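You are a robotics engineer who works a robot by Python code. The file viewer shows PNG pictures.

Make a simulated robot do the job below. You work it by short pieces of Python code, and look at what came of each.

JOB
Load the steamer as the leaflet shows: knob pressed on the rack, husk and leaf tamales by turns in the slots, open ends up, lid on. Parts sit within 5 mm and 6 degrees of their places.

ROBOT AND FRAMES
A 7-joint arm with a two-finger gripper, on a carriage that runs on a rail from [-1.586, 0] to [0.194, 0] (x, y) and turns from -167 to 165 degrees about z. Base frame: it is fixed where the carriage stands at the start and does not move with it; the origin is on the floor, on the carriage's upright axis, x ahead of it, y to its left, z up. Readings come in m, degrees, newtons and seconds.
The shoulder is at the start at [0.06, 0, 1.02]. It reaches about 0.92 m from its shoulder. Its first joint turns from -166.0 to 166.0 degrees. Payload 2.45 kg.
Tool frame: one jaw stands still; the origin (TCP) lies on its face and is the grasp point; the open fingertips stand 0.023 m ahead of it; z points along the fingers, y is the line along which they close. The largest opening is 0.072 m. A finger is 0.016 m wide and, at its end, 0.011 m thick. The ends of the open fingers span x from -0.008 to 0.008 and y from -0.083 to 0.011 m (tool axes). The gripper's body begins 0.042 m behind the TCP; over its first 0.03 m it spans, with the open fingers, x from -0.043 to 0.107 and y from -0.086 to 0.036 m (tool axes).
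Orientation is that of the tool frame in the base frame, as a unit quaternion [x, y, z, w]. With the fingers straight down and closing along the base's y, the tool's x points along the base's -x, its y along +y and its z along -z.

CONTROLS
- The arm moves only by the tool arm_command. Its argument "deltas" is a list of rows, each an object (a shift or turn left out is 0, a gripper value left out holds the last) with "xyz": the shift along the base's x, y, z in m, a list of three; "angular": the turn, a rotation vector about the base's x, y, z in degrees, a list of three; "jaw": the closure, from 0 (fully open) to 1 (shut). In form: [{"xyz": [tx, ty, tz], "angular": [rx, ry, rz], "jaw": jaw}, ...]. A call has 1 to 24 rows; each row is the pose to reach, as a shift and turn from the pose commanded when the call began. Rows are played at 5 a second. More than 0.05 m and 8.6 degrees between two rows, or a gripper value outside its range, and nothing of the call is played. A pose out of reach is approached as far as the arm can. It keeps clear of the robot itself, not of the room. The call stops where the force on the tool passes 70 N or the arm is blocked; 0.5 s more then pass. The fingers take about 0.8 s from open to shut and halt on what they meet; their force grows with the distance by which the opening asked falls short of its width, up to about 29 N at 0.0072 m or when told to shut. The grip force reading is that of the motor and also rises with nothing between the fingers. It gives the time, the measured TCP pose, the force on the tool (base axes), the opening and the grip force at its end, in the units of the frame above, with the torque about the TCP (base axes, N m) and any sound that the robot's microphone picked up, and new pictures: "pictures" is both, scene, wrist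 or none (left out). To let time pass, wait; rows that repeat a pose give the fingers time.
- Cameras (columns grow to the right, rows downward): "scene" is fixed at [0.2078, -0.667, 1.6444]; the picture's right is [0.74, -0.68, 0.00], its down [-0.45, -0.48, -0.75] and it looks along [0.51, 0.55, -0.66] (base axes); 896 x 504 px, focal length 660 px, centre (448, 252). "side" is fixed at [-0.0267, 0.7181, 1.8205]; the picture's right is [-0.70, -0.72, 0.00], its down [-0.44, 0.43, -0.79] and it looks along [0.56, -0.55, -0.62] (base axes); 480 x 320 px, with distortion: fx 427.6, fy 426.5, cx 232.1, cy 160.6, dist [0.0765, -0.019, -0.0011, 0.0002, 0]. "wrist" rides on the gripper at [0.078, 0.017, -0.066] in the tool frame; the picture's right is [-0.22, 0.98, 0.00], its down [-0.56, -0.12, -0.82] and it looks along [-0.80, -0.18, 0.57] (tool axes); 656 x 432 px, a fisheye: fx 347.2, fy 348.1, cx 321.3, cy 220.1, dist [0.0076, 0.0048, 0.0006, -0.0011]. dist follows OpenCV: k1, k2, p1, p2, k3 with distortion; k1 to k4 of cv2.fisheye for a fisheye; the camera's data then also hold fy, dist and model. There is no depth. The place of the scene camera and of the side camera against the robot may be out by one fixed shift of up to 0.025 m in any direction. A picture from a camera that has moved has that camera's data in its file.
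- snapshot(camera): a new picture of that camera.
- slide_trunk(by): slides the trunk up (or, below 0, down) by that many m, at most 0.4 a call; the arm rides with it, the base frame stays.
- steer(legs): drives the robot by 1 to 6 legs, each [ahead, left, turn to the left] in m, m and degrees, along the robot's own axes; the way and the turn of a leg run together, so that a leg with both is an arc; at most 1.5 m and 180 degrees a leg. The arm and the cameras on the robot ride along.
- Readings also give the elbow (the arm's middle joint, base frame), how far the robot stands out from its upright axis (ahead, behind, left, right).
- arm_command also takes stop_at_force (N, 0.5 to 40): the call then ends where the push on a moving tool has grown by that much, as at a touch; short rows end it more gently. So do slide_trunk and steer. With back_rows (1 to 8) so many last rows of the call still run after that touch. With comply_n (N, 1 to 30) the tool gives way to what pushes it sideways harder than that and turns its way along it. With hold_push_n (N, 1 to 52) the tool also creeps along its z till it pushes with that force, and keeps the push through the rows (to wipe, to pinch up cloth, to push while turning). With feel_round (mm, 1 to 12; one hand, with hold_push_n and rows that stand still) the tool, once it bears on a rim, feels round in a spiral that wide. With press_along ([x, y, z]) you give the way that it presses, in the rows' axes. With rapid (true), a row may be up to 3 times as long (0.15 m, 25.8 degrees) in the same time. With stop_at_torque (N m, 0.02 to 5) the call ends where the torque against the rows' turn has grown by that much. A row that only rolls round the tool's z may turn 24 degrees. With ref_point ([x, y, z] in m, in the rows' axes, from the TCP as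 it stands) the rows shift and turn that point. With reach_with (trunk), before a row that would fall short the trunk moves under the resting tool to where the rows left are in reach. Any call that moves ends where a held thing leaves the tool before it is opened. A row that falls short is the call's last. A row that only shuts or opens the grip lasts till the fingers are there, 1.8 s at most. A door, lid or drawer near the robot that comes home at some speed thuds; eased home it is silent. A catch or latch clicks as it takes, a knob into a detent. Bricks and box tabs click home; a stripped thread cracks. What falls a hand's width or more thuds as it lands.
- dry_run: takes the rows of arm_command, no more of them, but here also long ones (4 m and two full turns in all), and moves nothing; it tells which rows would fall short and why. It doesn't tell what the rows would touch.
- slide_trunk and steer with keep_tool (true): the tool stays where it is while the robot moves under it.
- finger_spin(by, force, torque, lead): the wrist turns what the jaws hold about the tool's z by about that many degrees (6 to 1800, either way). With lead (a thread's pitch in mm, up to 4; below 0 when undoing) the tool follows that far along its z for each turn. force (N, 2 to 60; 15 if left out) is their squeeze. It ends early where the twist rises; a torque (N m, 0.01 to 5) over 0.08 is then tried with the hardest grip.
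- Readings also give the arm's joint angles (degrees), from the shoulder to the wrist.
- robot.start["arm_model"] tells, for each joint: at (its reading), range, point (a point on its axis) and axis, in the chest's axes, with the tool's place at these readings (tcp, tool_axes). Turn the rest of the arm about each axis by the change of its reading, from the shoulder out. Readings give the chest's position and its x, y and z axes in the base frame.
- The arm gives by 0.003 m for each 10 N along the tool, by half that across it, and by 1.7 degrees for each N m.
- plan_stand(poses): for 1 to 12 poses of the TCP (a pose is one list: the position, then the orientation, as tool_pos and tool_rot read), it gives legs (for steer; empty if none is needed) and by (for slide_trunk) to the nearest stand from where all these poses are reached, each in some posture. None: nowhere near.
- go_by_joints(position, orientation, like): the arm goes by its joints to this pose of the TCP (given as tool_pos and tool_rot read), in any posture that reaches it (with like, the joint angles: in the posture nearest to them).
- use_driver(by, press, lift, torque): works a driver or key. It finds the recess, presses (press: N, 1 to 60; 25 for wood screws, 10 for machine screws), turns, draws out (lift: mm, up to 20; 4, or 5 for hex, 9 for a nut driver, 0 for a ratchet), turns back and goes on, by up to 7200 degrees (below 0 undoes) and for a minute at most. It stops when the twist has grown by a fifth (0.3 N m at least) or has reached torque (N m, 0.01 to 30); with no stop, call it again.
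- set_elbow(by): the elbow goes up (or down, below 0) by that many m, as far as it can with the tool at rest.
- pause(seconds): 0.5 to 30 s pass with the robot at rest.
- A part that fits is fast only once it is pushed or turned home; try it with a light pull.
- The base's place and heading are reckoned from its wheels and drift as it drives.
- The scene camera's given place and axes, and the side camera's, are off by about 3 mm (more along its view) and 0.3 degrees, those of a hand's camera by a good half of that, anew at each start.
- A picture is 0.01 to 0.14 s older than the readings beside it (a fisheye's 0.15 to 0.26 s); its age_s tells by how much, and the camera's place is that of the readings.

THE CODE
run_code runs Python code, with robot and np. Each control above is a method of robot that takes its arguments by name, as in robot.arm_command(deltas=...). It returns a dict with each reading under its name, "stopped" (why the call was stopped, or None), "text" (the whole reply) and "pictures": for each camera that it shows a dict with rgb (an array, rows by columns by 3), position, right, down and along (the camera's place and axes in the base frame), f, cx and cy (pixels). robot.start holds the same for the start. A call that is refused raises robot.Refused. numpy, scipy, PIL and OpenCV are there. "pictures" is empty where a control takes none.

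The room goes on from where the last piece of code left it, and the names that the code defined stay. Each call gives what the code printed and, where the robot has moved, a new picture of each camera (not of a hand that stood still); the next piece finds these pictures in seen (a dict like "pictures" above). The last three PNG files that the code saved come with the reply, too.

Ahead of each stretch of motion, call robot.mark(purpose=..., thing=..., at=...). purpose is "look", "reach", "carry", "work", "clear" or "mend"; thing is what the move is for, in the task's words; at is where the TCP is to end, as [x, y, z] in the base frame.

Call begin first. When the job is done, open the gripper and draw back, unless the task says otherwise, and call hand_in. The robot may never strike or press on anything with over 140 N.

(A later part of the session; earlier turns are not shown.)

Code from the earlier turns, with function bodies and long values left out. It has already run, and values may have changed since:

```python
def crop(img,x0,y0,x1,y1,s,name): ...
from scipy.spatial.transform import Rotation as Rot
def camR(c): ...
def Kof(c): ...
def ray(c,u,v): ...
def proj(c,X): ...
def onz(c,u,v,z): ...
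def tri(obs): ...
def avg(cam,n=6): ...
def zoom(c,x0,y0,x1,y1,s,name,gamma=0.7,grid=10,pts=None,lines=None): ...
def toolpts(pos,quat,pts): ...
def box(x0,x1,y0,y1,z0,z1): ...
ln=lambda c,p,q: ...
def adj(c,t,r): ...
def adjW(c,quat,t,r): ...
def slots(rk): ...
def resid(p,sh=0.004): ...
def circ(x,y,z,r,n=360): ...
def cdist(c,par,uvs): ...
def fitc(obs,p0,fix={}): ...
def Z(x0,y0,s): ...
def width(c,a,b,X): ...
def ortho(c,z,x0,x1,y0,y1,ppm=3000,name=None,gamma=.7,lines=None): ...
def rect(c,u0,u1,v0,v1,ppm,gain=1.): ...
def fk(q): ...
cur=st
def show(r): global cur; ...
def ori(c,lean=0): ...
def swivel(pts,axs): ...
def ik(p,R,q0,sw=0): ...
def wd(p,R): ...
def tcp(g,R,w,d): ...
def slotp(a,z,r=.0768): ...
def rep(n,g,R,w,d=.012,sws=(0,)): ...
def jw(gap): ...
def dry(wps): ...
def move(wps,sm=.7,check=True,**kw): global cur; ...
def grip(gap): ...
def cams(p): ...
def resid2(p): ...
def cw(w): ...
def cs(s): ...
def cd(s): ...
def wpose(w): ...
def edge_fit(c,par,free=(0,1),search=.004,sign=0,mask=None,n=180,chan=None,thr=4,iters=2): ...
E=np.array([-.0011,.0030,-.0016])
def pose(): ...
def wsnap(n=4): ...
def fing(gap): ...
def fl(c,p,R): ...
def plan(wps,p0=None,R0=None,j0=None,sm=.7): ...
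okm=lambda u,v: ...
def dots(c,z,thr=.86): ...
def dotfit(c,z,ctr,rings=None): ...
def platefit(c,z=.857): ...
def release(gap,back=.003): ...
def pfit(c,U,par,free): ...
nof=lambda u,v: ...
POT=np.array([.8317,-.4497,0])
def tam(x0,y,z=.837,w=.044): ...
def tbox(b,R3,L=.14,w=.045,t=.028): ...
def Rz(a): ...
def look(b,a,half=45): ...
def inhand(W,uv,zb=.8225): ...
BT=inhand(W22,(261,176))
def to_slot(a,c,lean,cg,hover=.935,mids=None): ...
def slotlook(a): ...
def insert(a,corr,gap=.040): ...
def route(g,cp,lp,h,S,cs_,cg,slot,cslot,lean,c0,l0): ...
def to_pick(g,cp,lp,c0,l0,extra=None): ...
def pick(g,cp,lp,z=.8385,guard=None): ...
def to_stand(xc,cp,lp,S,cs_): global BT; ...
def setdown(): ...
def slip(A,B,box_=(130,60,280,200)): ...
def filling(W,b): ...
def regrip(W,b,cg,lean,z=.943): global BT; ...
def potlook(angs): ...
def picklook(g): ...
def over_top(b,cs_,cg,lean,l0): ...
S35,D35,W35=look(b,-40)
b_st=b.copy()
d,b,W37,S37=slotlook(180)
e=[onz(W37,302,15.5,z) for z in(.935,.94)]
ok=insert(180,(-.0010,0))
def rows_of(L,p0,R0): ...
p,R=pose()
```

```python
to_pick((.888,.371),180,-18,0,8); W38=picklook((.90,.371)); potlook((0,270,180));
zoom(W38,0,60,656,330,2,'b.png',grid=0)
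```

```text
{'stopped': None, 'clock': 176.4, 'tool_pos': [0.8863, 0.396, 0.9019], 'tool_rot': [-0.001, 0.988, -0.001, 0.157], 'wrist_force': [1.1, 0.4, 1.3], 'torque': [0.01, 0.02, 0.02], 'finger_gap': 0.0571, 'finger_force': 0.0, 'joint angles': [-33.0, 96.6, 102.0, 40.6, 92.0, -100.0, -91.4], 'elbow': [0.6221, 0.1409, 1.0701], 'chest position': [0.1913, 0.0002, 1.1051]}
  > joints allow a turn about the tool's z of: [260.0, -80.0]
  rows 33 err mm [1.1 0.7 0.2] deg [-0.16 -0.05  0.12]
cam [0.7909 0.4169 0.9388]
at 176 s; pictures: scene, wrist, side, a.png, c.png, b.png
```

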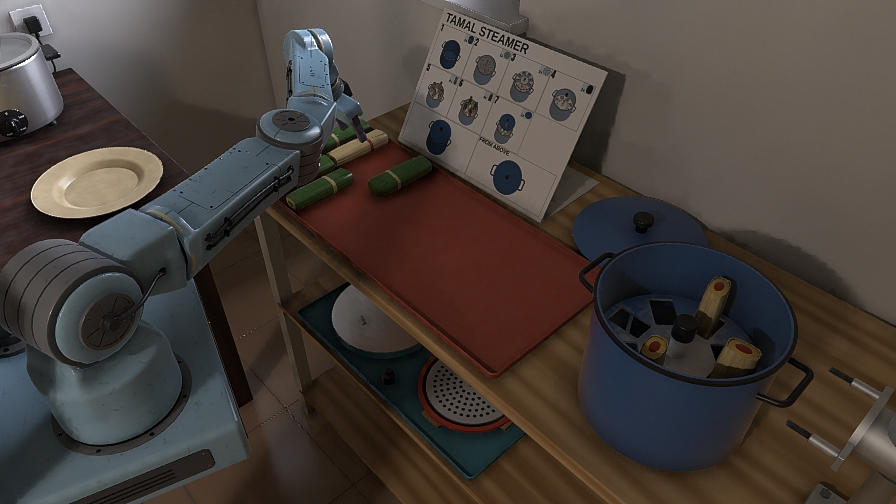

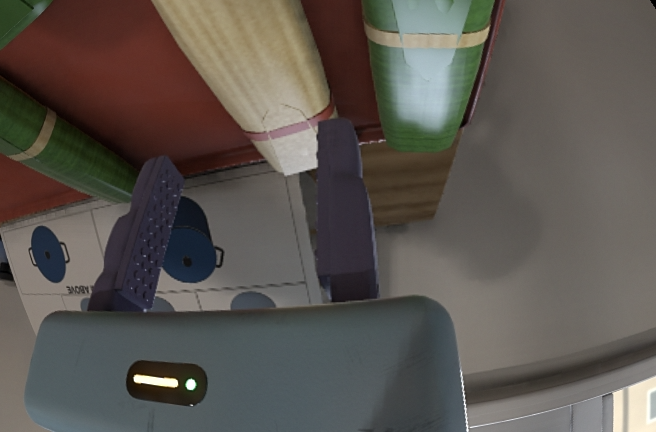

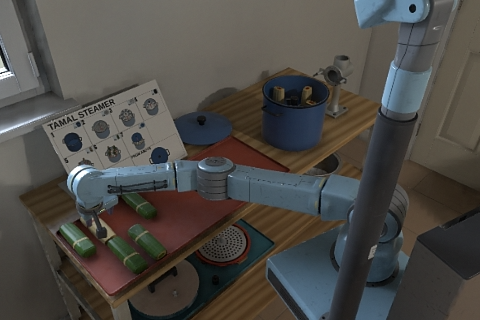

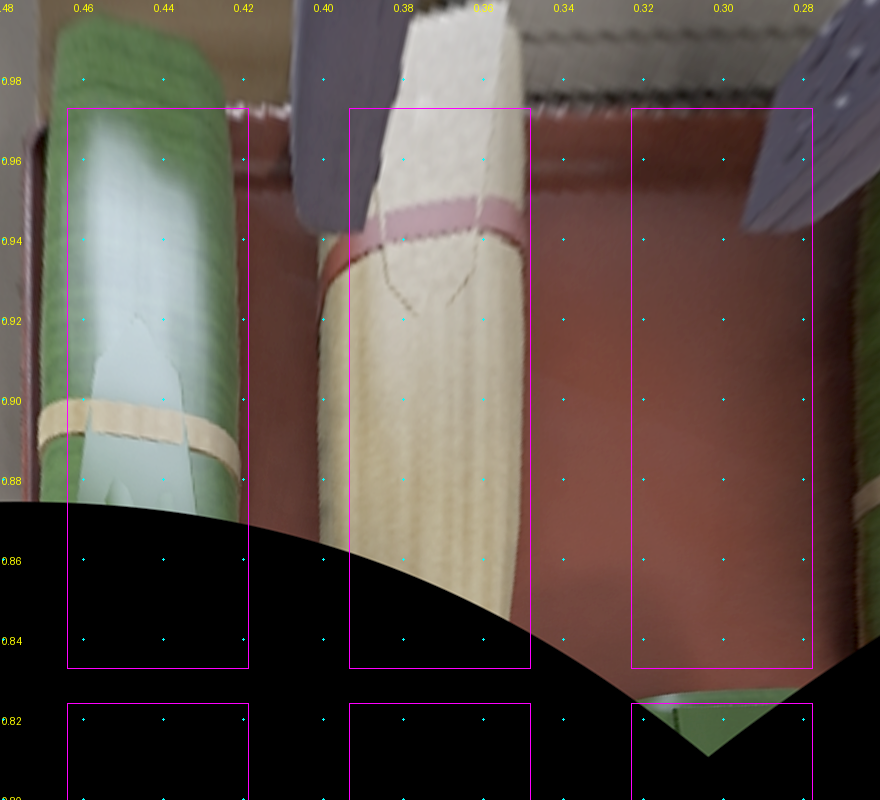

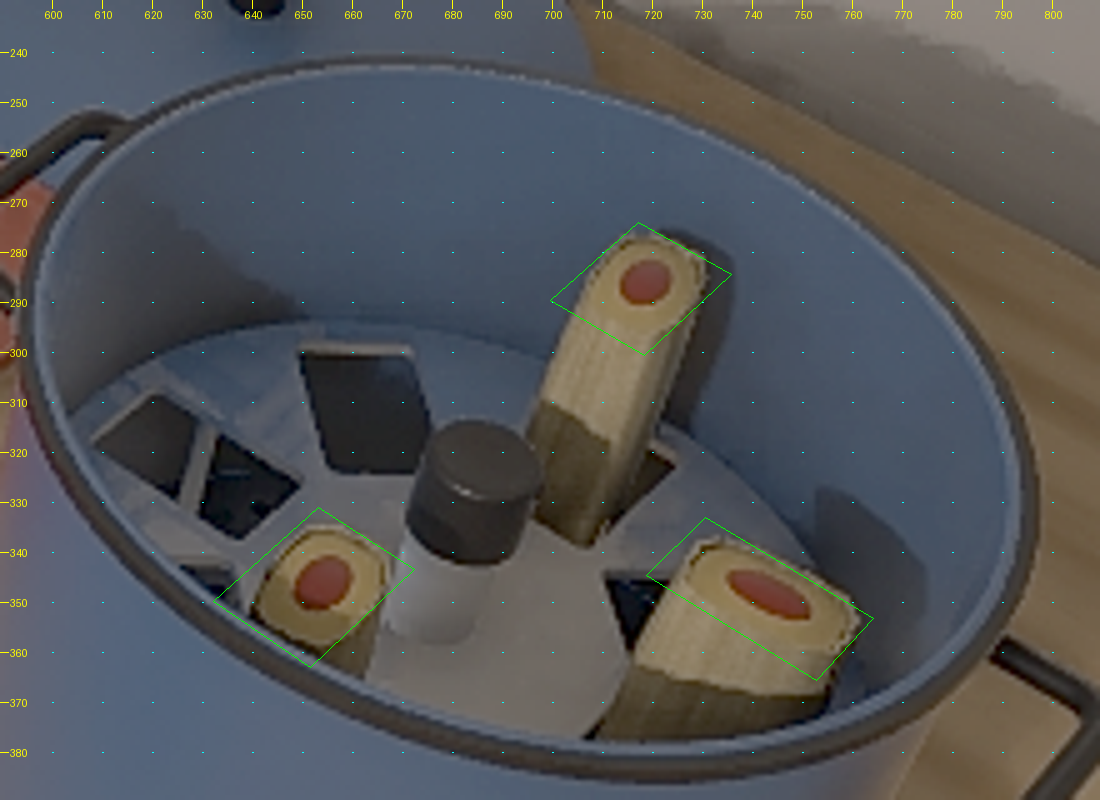

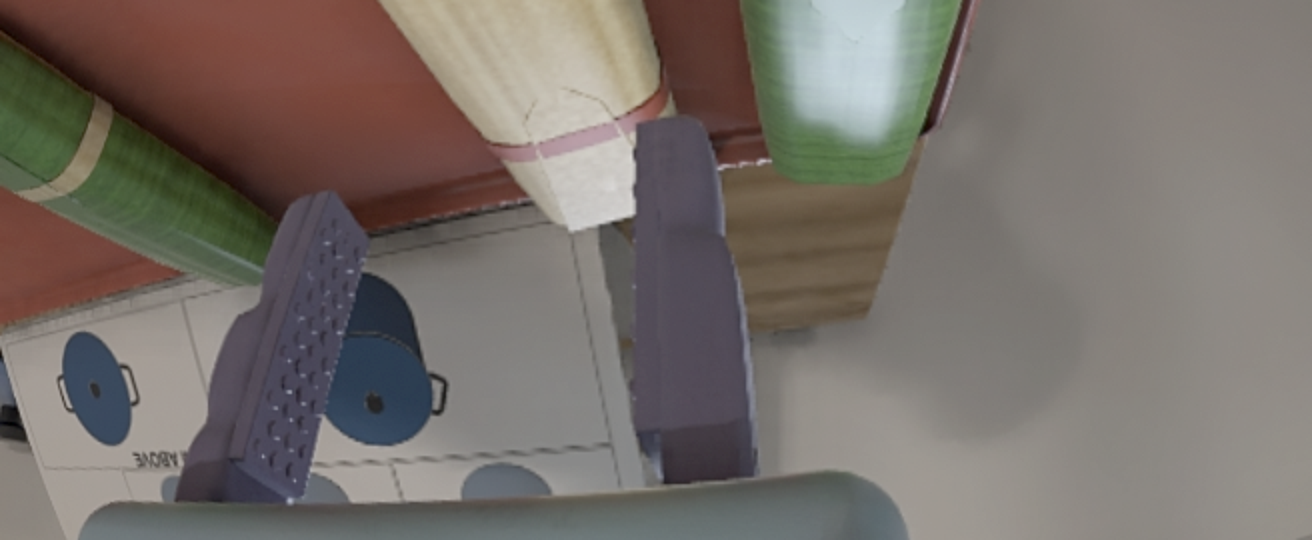

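```python
p,R=pose(); Rt=ori(180,-18); g=np.array([.888,.3778,.839])
move([(tcp(g+[0,0,.03],Rt,.053,.012),Rt,.056,.02),(tcp(g+[0,0,.012],Rt,.052,.012),Rt,.056,.02),(tcp(g,Rt,.048,.012),Rt,.056,.008)]); grip(.036)
W39=wsnap(); assert .042<cur['finger_gap']<.047
to_stand(.973,180,-18,(.81,.04),95); W40=wsnap(); slip(W39,W40)
p,R=pose(); print(dry([(p+[0,0,-.012],R)]+route((.888,.371),180,-18,.085,(.81,.04),95,5,90,90,-8,0,8)[7:]))
```

```text
{'stopped': None, 'clock': 178.1, 'tool_pos': [0.884, 0.3975, 0.8519], 'tool_rot': [-0.001, 0.988, -0.001, 0.157], 'wrist_force': [-0.4, 1.4, -0.5], 'torque': [0.01, -0.04, 0.03], 'finger_gap': 0.0571, 'finger_force': 0.1, 'joint angles': [-34.6, 99.7, 99.8, 37.0, 89.1, -93.5, -94.4], 'elbow': [0.6113, 0.1553, 1.0427], 'chest position': [0.1913, 0.0003, 1.1051]}
  > joints allow a turn about the tool's z of: [260.0, -70.0]
  rows 8 err mm [-0.8 -0.7 -0.5] deg [-0.14 -0.08  0.1 ]
{'stopped': None, 'clock': 178.9, 'tool_pos': [0.8858, 0.3978, 0.8514], 'tool_rot': [-0.001, 0.988, -0.001, 0.157], 'wrist_force': [1.0, -0.6, 0.3], 'torque': [0.0, 0.05, -0.05], 'finger_gap': 0.0445, 'finger_force': 25.3, 'joint angles': [-34.6, 99.7, 99.8, 36.9, 89.0, -93.5, -94.6], 'elbow': [0.6143, 0.1527, 1.0463], 'chest position': [0.1913, 0.0002, 1.1051]}
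  > mean force: [0.05, -0.09, 0.24]
  > joints allow a turn about the tool's z of: [260.0, -70.0]
{'stopped': None, 'clock': 184.0, 'tool_pos': [0.8345, 0.0259, 0.9199], 'tool_rot': [0.547, 0.598, 0.395, -0.432], 'wrist_force': [-0.4, -0.1, -1.0], 'torque': [-0.02, -0.04, 0.03], 'finger_gap': 0.0445, 'finger_force': 25.7, 'joint angles': [28.5, 116.3, 109.8, 74.8, 154.0, -90.8, -47.2], 'elbow': [0.5394, -0.2441, 0.9396], 'chest position': [0.1908, -0.0005, 1.1063]}
  > joints allow a turn about the tool's z of: [230.0, -120.0]
  rows 24 err mm [-0.2  0.4  0.7] deg [-0.3  -0.02  0.15]
every row is in reach
at 184 s; pictures: scene, wrist, side, s.png
```

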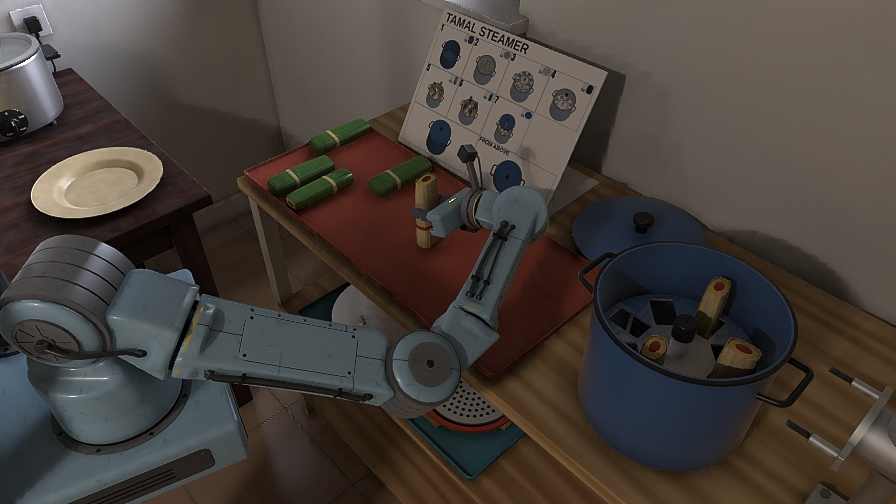

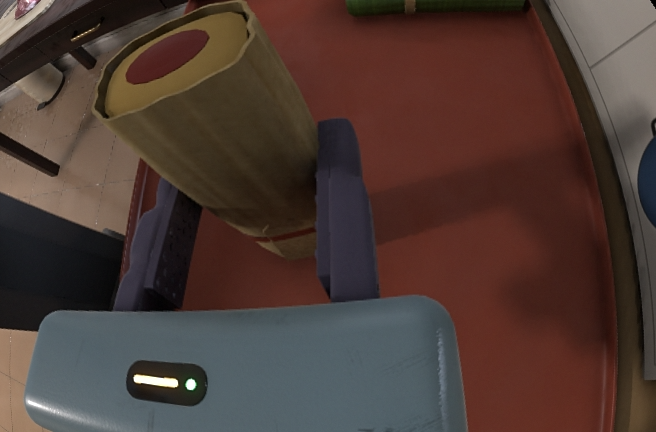

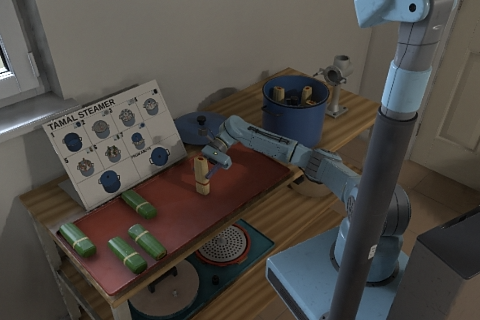

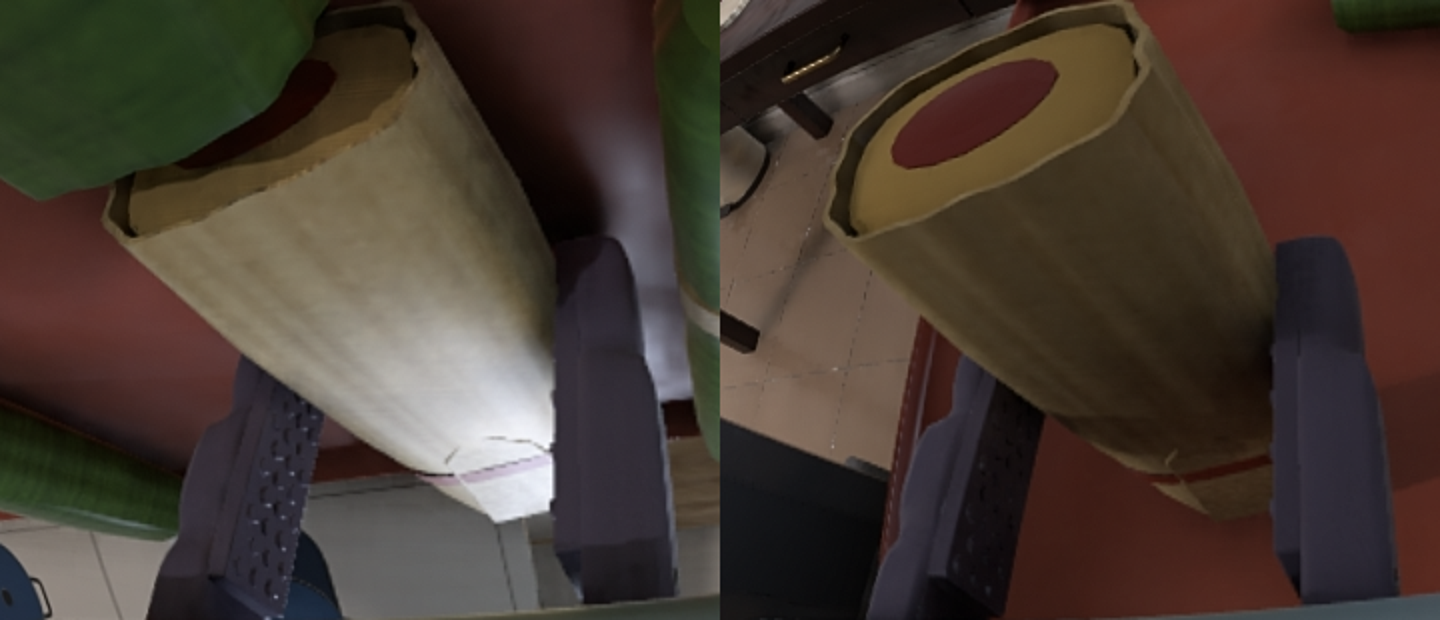

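```python
b=setdown(); over_top(b,95,5,-8,72); S41,D41,W41=look(b,5)
```

```text
{'stopped': "stopped in row 6: the force on the tool changed by as much as was asked; the commanded pose now lies on the row's line, as far along as the tool got", 'clock': 185.6, 'tool_pos': [0.8351, 0.0247, 0.9122], 'tool_rot': [0.547, 0.598, 0.395, -0.433], 'wrist_force': [0.5, -0.3, 0.4], 'torque': [0.02, -0.05, -0.03], 'finger_gap': 0.0445, 'finger_force': 26.3, 'joint angles': [28.4, 116.8, 109.6, 74.3, 153.9, -90.9, -48.0], 'elbow': [0.5401, -0.2477, 0.935], 'chest position': [0.1908, -0.0005, 1.1063]}
  > joints allow a turn about the tool's z of: [230.0, -120.0]
  > stopped in row 6: the force on the tool changed by as much as was asked; the commanded pose now lies on the row's line, as far along as the tool got
bottom [0.8101 0.0391 0.8219]
{'stopped': None, 'clock': 186.2, 'tool_pos': [0.8348, 0.0246, 0.9121], 'tool_rot': [0.549, 0.596, 0.398, -0.431], 'wrist_force': [-0.9, -0.1, 0.6], 'torque': [-0.03, 0.0, -0.01], 'finger_gap': 0.0582, 'finger_force': 0.0, 'joint angles': [28.7, 117.0, 109.6, 74.8, 153.3, -90.2, -47.8], 'elbow': [0.537, -0.2423, 0.9356], 'chest position': [0.1908, -0.0005, 1.1063]}
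  > mean force: [0.59, 0.2, -0.04]
  > joints allow a turn about the tool's z of: [230.0, -120.0]
{'stopped': None, 'clock': 191.2, 'tool_pos': [0.8133, 0.0147, 1.0028], 'tool_rot': [0.997, 0.044, -0.068, 0.0], 'wrist_force': [-0.5, -0.6, 0.9], 'torque': [0.01, 0.04, -0.01], 'finger_gap': 0.0483, 'finger_force': 0.1, 'joint angles': [14.3, 62.5, 62.9, 84.4, 153.8, -89.6, 61.8], 'elbow': [0.585, -0.1673, 1.2822], 'chest position': [0.1906, -0.0005, 1.1065]}
  > joints allow a turn about the tool's z of: [120.0, -290.0]
  rows 23 err mm [-1.6  0.7  0.6] deg [ 0.36 -0.15  0.04]
at 191 s; pictures: scene, wrist, side, a.png, c.png
```

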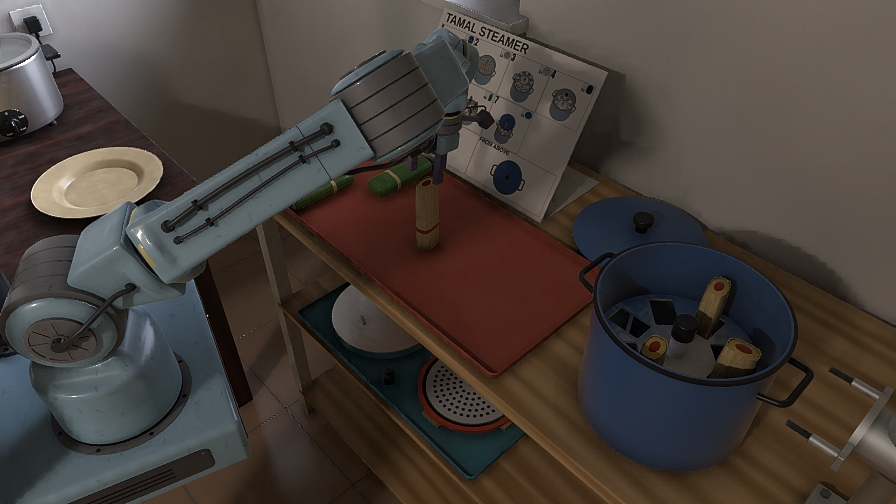

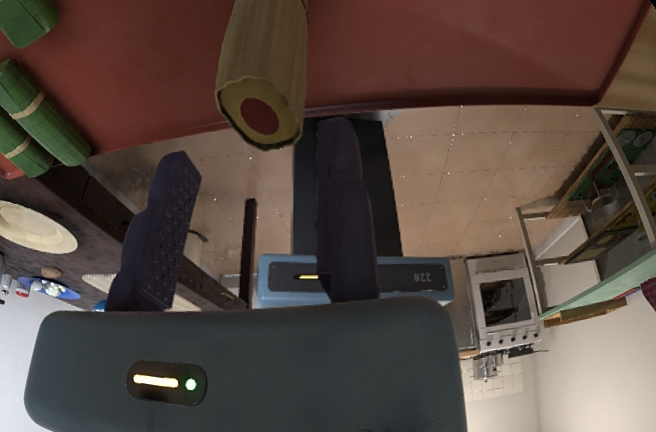

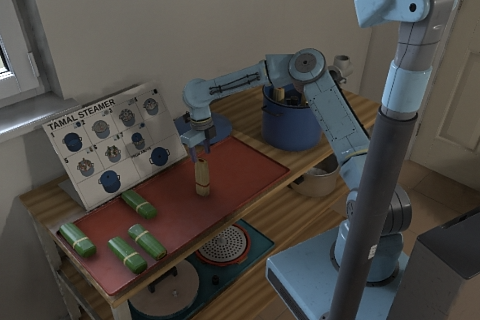

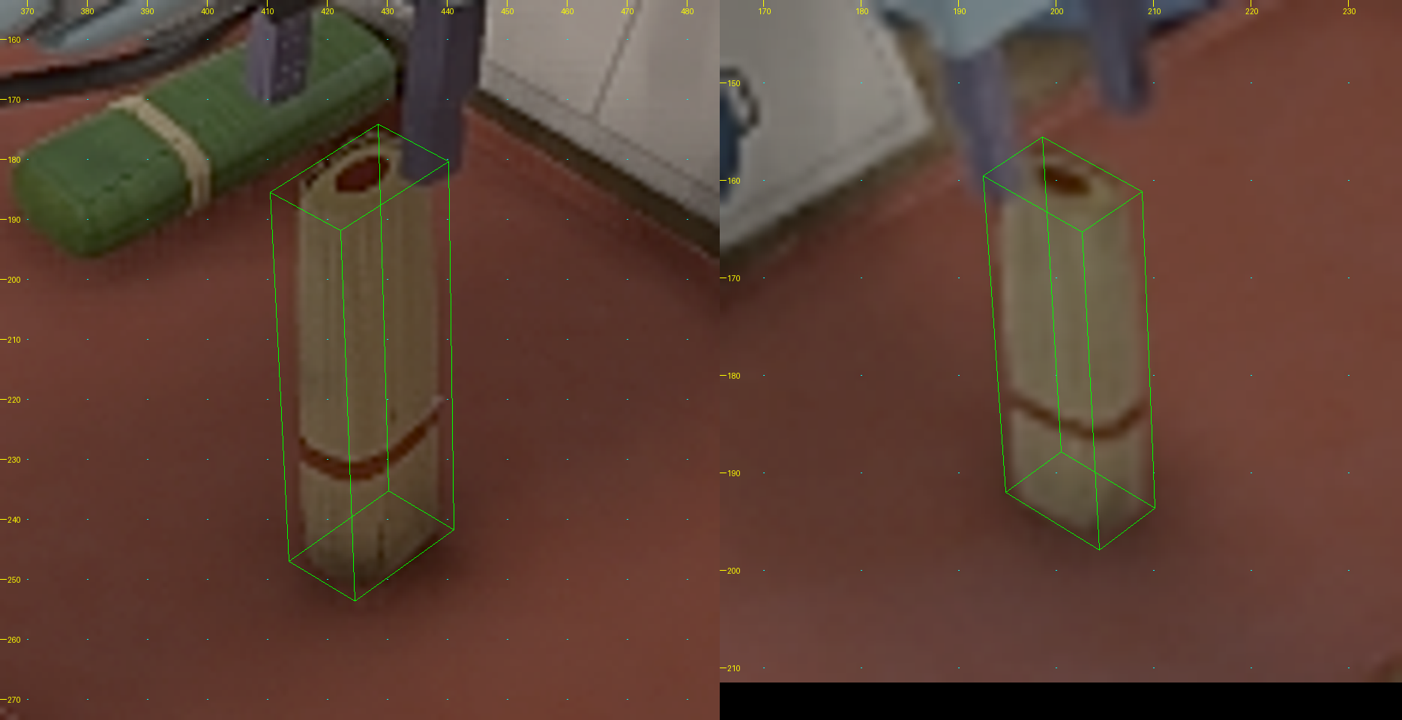

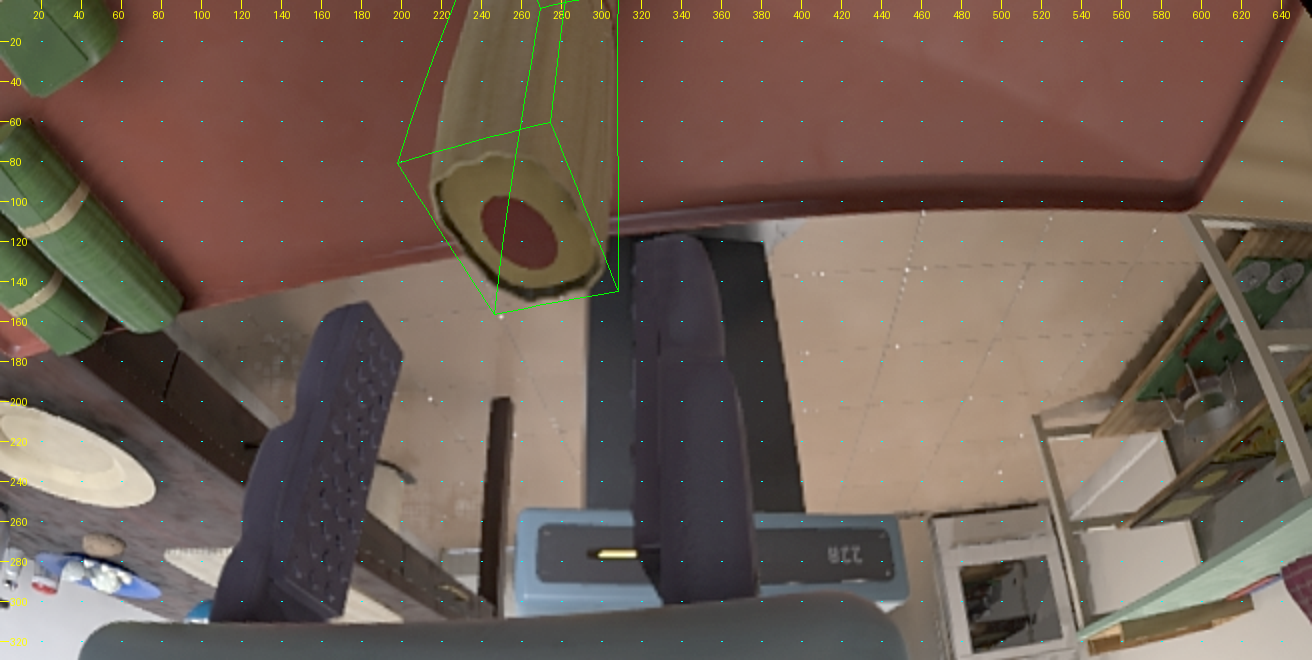

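```python
def blend(b_st,wv=.5):
    global BT
    p,R=pose(); B=R.inv().apply(b_st-p); print('by stand',B,'by eye',BT); BT[[0,2]]=wv*BT[[0,2]]+(1-wv)*B[[0,2]]
b_st=b.copy(); W42=regrip(W41,b,5,-8,.944); blend(b_st)
to_slot(90,90,-8,5); d,b,W43,S43=slotlook(90)
```

```text
filling [259.2 115.8] [ 37  34 894] pred (np.int64(258), np.int64(112))
[0.8083 0.0393 0.961 ] [0.8101 0.0391 0.8225]
{'stopped': None, 'clock': 192.9, 'tool_pos': [0.8155, 0.0219, 0.9567], 'tool_rot': [0.997, 0.039, -0.073, 0.004], 'wrist_force': [0.3, 0.1, -0.2], 'torque': [-0.02, 0.01, 0.02], 'finger_gap': 0.0416, 'finger_force': 0.0, 'joint angles': [12.8, 66.6, 61.3, 84.7, 149.1, -86.5, 63.2], 'elbow': [0.6003, -0.1643, 1.2477], 'chest position': [0.1925, 0.0001, 1.1063]}
  > joints allow a turn about the tool's z of: [120.0, -290.0]
  rows 8 err mm [ 1.8  0.6 -1.2] deg [-0.15  0.33 -0.46]
{'stopped': None, 'clock': 193.9, 'tool_pos': [0.8134, 0.0209, 0.9569], 'tool_rot': [0.997, 0.039, -0.071, 0.003], 'wrist_force': [-0.5, 0.4, 0.2], 'torque': [0.07, -0.05, 0.02], 'finger_gap': 0.0266, 'finger_force': 25.4, 'joint angles': [13.0, 66.6, 61.4, 84.9, 149.0, -86.3, 63.2], 'elbow': [0.6011, -0.162, 1.2495], 'chest position': [0.1923, 0.0, 1.1063]}
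  > mean force: [0.07, 0.31, 0.15]
  > joints allow a turn about the tool's z of: [120.0, -290.0]
filling [278.9 217.3] [ 49  28 779] pred (np.int64(269), np.int64(219))
seen y -0.0122 gap/2 0.0133
[ 0.0186 -0.0128  0.1308]
by stand [ 0.0181 -0.0155  0.1308] by eye [ 0.0186 -0.0128  0.1308]
{'stopped': None, 'clock': 198.8, 'tool_pos': [0.8453, -0.3749, 1.0699], 'tool_rot': [0.702, 0.709, -0.049, 0.049], 'wrist_force': [-0.3, 0.4, -1.5], 'torque': [0.02, -0.04, 0.0], 'finger_gap': 0.0266, 'finger_force': 25.7, 'joint angles': [35.7, 79.4, 95.3, 48.1, 130.4, -125.3, -49.9], 'elbow': [0.5313, -0.3019, 1.186], 'chest position': [0.1913, -0.001, 1.1072]}
  > joints allow a turn about the tool's z of: [240.0, -140.0]
  rows 22 err mm [-0.3  0.8  0.9] deg [0.1  0.04 0.38]
disc [ 0.8311 -0.4495  0.9215  0.1127] (58, 30, np.float64(0.47)) offset [-0.6  0.2 -1.1]
bottom [ 0.8313 -0.3719  0.9359] minus slot [-0.1  1.   0. ]
at 199 s; pictures: scene, wrist, side, c.png, a.png
```

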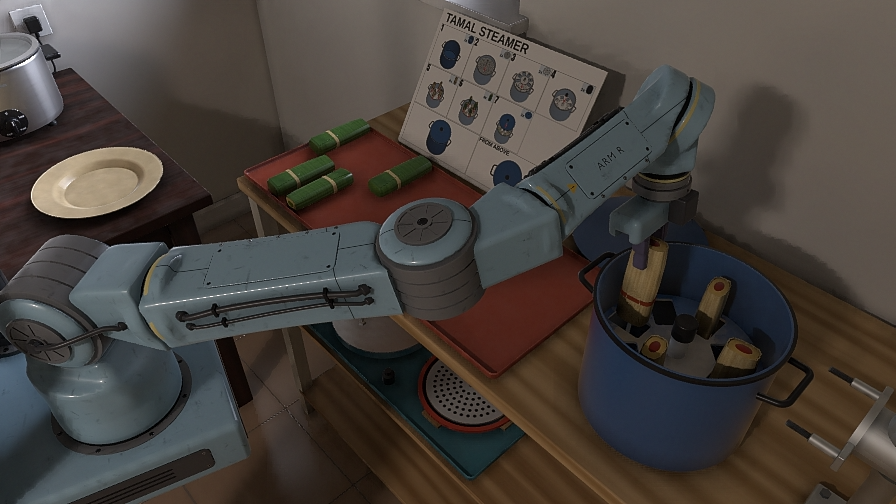

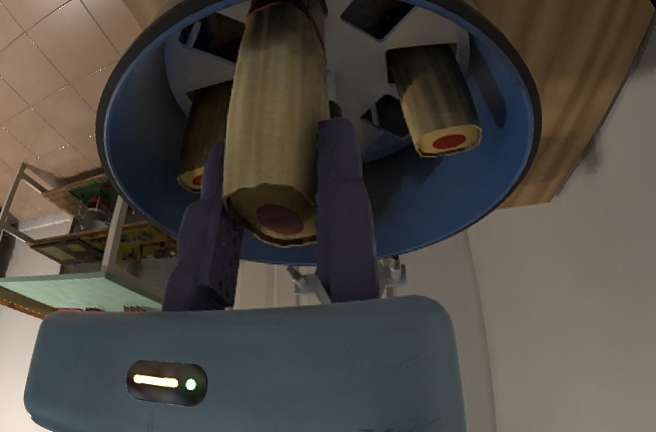

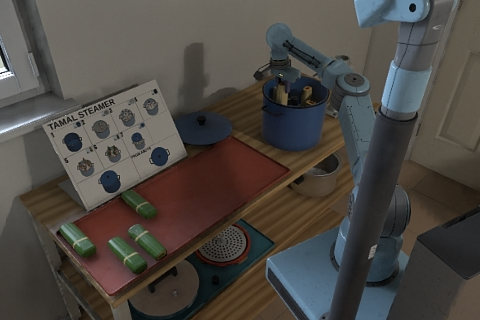

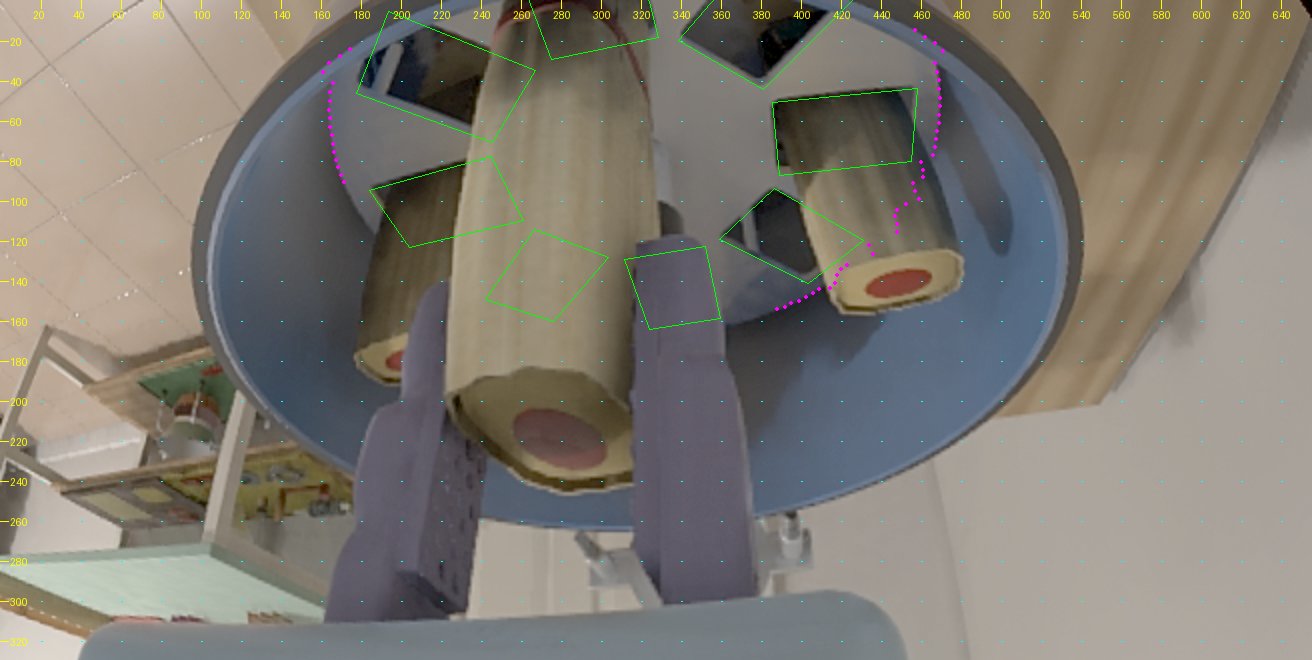

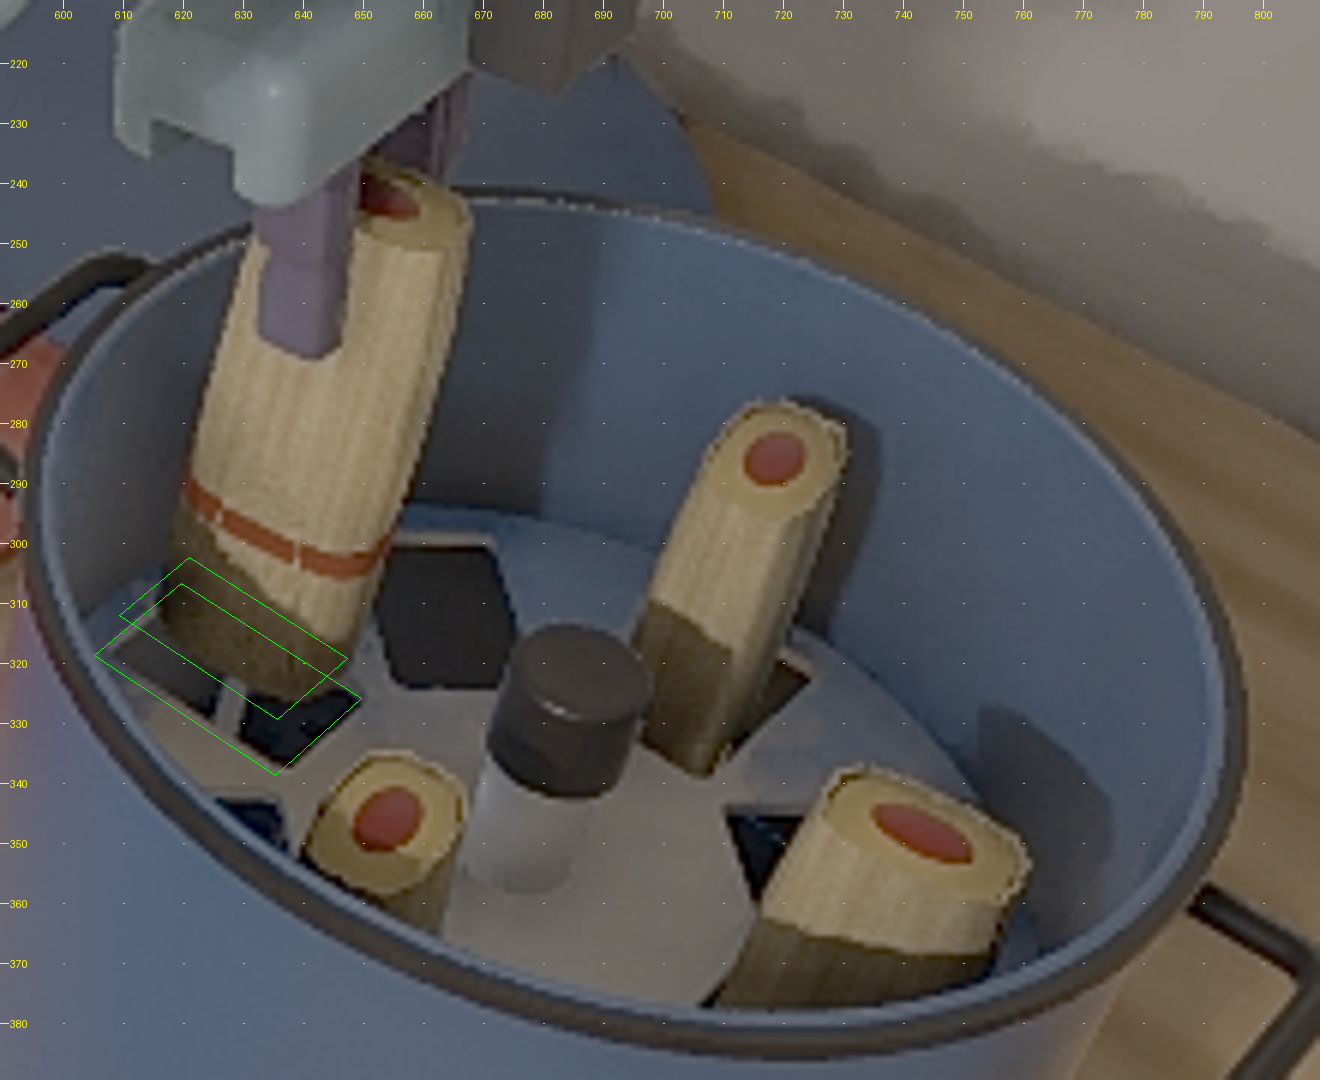

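```python
ok=insert(90,(-.0004,-.0004)); assert ok
def BTof(lean,zg=.944): 
    R=ori(0,lean); return R.inv().apply(np.array([0,0,.8225])-tcp([0,0,zg],R,.0257,.012))
def tilt(deg,az=135): return Rot.from_rotvec(np.radians(deg)*np.array([-np.sin(np.radians(az)),np.cos(np.radians(az)),0]))
for a in(45,225):
  for lean in((0,-8,-12,-16) if a==45 else (-5,0,5,10,15)):
    for zg in(.944,.932):
        B=BTof(lean,zg); o=[]
        for z,t in((1.0,7),(.935,0),(.935,3),(.935,4),(.89,2),(.857,0),(.857,1)):
            R=tilt(t)*ori(225,lean); o.append(wd(slotp(a,z)-R.apply(B)-E,R))
        print(a,lean,zg,np.round(o,3))
```

```text
{'stopped': "stopped in row 19: the force on the tool changed by as much as was asked; the commanded pose now lies on the row's line, as far along as the tool got", 'clock': 203.0, 'tool_pos': [0.8452, -0.3757, 0.9925], 'tool_rot': [0.702, 0.709, -0.049, 0.049], 'wrist_force': [0.0, -0.8, 1.0], 'torque': [-0.02, -0.05, 0.02], 'finger_gap': 0.0266, 'finger_force': 25.5, 'joint angles': [37.9, 86.1, 94.6, 53.7, 122.4, -118.2, -50.7], 'elbow': [0.5218, -0.3181, 1.1362], 'chest position': [0.1913, -0.0008, 1.1072]}
  > joints allow a turn about the tool's z of: [250.0, -130.0]
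  > stopped in row 19: the force on the tool changed by as much as was asked; the commanded pose now lies on the row's line, as far along as the tool got
  rows 19 err mm [-0.  -0.5  8.3] deg [-0.01  0.    0.01]
bottom [ 0.8309 -0.3729  0.8593] minus slot [-0.6  0.   2.3]
{'stopped': None, 'clock': 203.6, 'tool_pos': [0.8452, -0.3757, 0.9924], 'tool_rot': [0.702, 0.709, -0.049, 0.049], 'wrist_force': [-0.6, 0.5, -0.5], 'torque': [-0.04, -0.02, 0.03], 'finger_gap': 0.0404, 'finger_force': 0.1, 'joint angles': [37.9, 86.1, 94.6, 53.7, 122.3, -118.2, -50.7], 'elbow': [0.5218, -0.3181, 1.1362], 'chest position': [0.1912, -0.0008, 1.1072]}
  > mean force: [-0.2, 0.26, 0.08]
  > joints allow a turn about the tool's z of: [250.0, -130.0]
45 0 0.944 [0.725 0.746 0.73  0.725 0.728 0.735 0.73 ]
45 0 0.932 [0.723 0.744 0.728 0.723 0.727 0.734 0.729]
45 -8 0.944 [0.718 0.74  0.724 0.718 0.722 0.729 0.723]
45 -8 0.932 [0.716 0.737 0.722 0.717 0.72  0.728 0.722]
45 -12 0.944 [0.715 0.736 0.721 0.715 0.719 0.726 0.72 ]
45 -12 0.932 [0.713 0.734 0.719 0.714 0.718 0.725 0.72 ]
45 -16 0.944 [0.712 0.733 0.718 0.712 0.716 0.723 0.718]
45 -16 0.932 [0.71  0.731 0.716 0.711 0.715 0.722 0.717]
225 -5 0.944 [0.702 0.724 0.708 0.702 0.705 0.712 0.707]
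225 -5 0.932 [0.7   0.722 0.706 0.701 0.704 0.711 0.706]
225 0 0.944 [0.702 0.724 0.708 0.703 0.706 0.713 0.707]
225 0 0.932 [0.7   0.722 0.706 0.701 0.705 0.712 0.707]
225 5 0.944 [0.703 0.725 0.709 0.703 0.707 0.714 0.708]
225 5 0.932 [0.701 0.723 0.707 0.702 0.705 0.713 0.707]
225 10 0.944 [0.704 0.726 0.71  0.704 0.708 0.715 0.709]
225 10 0.932 [0.702 0.724 0.708 0.703 0.706 0.714 0.708]
225 15 0.944 [0.705 0.727 0.711 0.705 0.709 0.716 0.711]
225 15 0.932 [0.703 0.724 0.709 0.704 0.708 0.715 0.71 ]
at 204 s; pictures: scene, wrist, side
```

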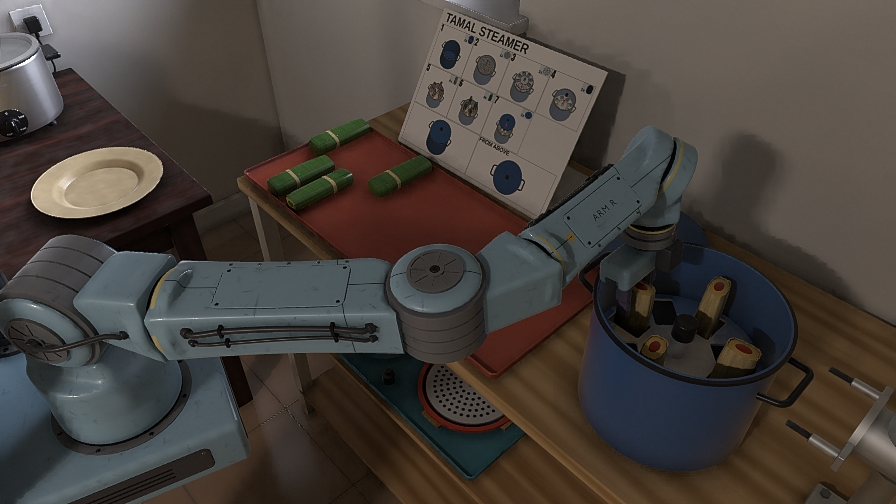

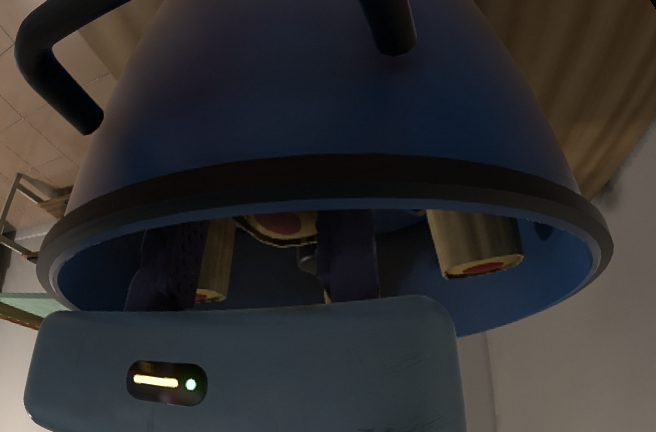

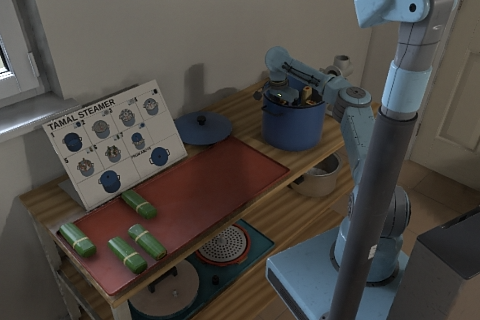

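```python
def slot_wps(a,c,lean,cg,B,b0,t0):
    "t0: tilt toward the robot at the hover pose"
    T=lambda b,R_:(np.array(b)-R_.apply(B),R_); Rf=ori(c+.2,lean); k=1 if t0 else 0
    ent=POT+.5*(slotp(a,0)-POT)+[-.015,.03,1.04]
    return [T([b0[0],b0[1]-.04,.95],ori(cg+(c-cg)*.15,lean)),T([.81,-.23,1.045],tilt(6*k)*ori(cg+(c-cg)*.6,lean)),T(ent,tilt(t0+6*k)*Rf),
            T(slotp(a,1.008),tilt(t0+3.5*k)*Rf)+(None,.025),T(slotp(a,.935),tilt(t0)*Rf)+(None,.02)]
def full(g,cp,lp,h,S,cs_,cg,a,c,lean,c0,l0,t0):
    B=BTof(lean); Rf=ori(c,lean)
    return route(g,cp,lp,h,S,cs_,cg,a,c,lean,c0,l0)[:11]+slot_wps(a,c,lean,cg,B,S,t0)+[(slotp(a,.853)-Rf.apply(B),Rf)]
p,R=pose()
for cs_,cg,c in((75,-15,-135),(60,-30,-135),(90,180,225),(60,150,225)):
    print('C1',cs_,cg,dry([(p+[0,0,.08],R)]+full((.739,.303),180,-10,.085,(.81,.04),cs_,cg,45,c,-13,90,-8,3)))
    print('B1',cs_,cg,dry([(p+[0,0,.08],R)]+full((.768,.371),0,-10,.085,(.81,.04),cs_,cg,45,c,-13,90,-8,3)))
```

```text
C1 75 -15 every row is in reach
B1 75 -15 every row is in reach
C1 60 -30 every row is in reach
B1 60 -30 would fall short: row 15, 16, 17, 18 (row 15: joint 6, 7 at its end (1 is at the shoulder); short by 0.021 m and 6.0 degrees; another posture of the arm reaches the last pose; with reach_with the robot looks for a place from which the rows are in reach)
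C1 90 180 would fall short: row 16, 17, 18 (row 16: joint 3, 7 at its end (1 is at the shoulder); short by 0.023 m and 1.0 degrees; another posture of the arm reaches the last pose; with reach_with the robot looks for a place from which the rows are in reach)
B1 90 180 would fall short: row 16, 17, 18 (row 16: joint 3, 7 at its end (1 is at the shoulder); short by 0.022 m and 1.0 degrees; another posture of the arm reaches the last pose; with reach_with the robot looks for a place from which the rows are in reach)
C1 60 150 would fall short: row 16, 17, 18 (row 16: joint 3, 7 at its end (1 is at the shoulder); short by 0.023 m and 1.0 degrees; another posture of the arm reaches the last pose; with reach_with the robot looks for a place from which the rows are in reach)
B1 60 150 every row is in reach
at 204 s; pictures: scene, wrist, side
```

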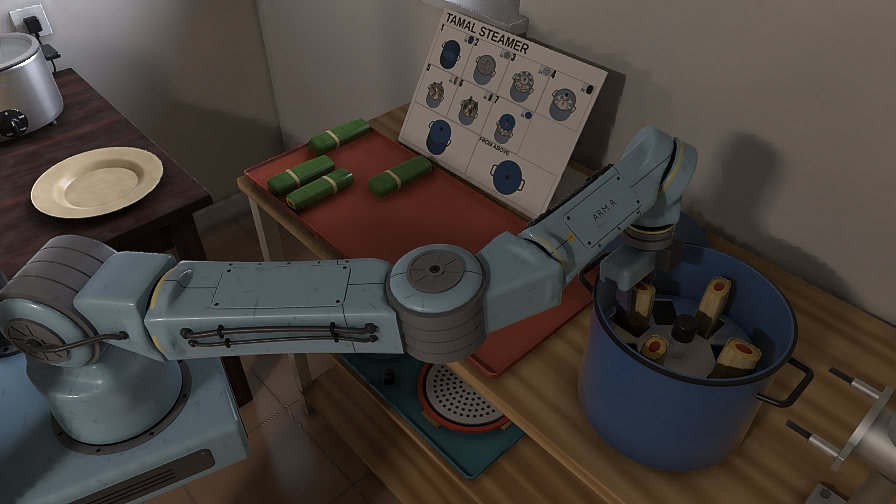

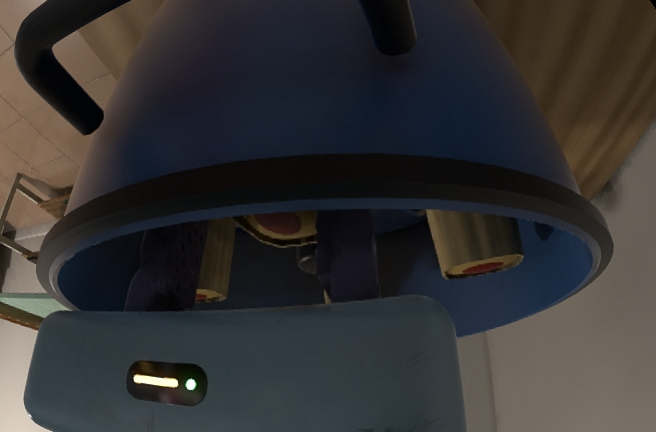

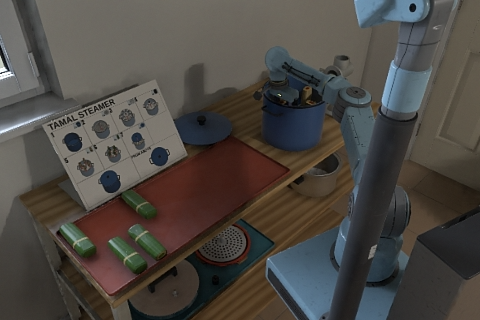

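```python
THING='leaf tamale'
to_pick((.768,.3707),0,-10,90,-8); W44=picklook((.768,.371)); potlook((0,270,180,90));
```

```text
{'stopped': None, 'clock': 209.9, 'tool_pos': [0.7721, 0.3415, 0.9025], 'tool_rot': [0.996, -0.001, -0.087, 0.0], 'wrist_force': [0.3, 1.0, -0.2], 'torque': [0.02, -0.01, 0.0], 'finger_gap': 0.0553, 'finger_force': 0.3, 'joint angles': [-24.0, 77.0, 59.1, 64.2, 151.8, -88.0, 87.3], 'elbow': [0.6383, 0.078, 1.1773], 'chest position': [0.1912, -0.0002, 1.1064]}
  > joints allow a turn about the tool's z of: [90.0, -310.0]
  rows 28 err mm [ 0.7  0.5 -0.6] deg [-0.02  0.01 -0.07]
cam [0.8589 0.3257 0.9512]
at 210 s; pictures: scene, wrist, side, a.png, c.png
```

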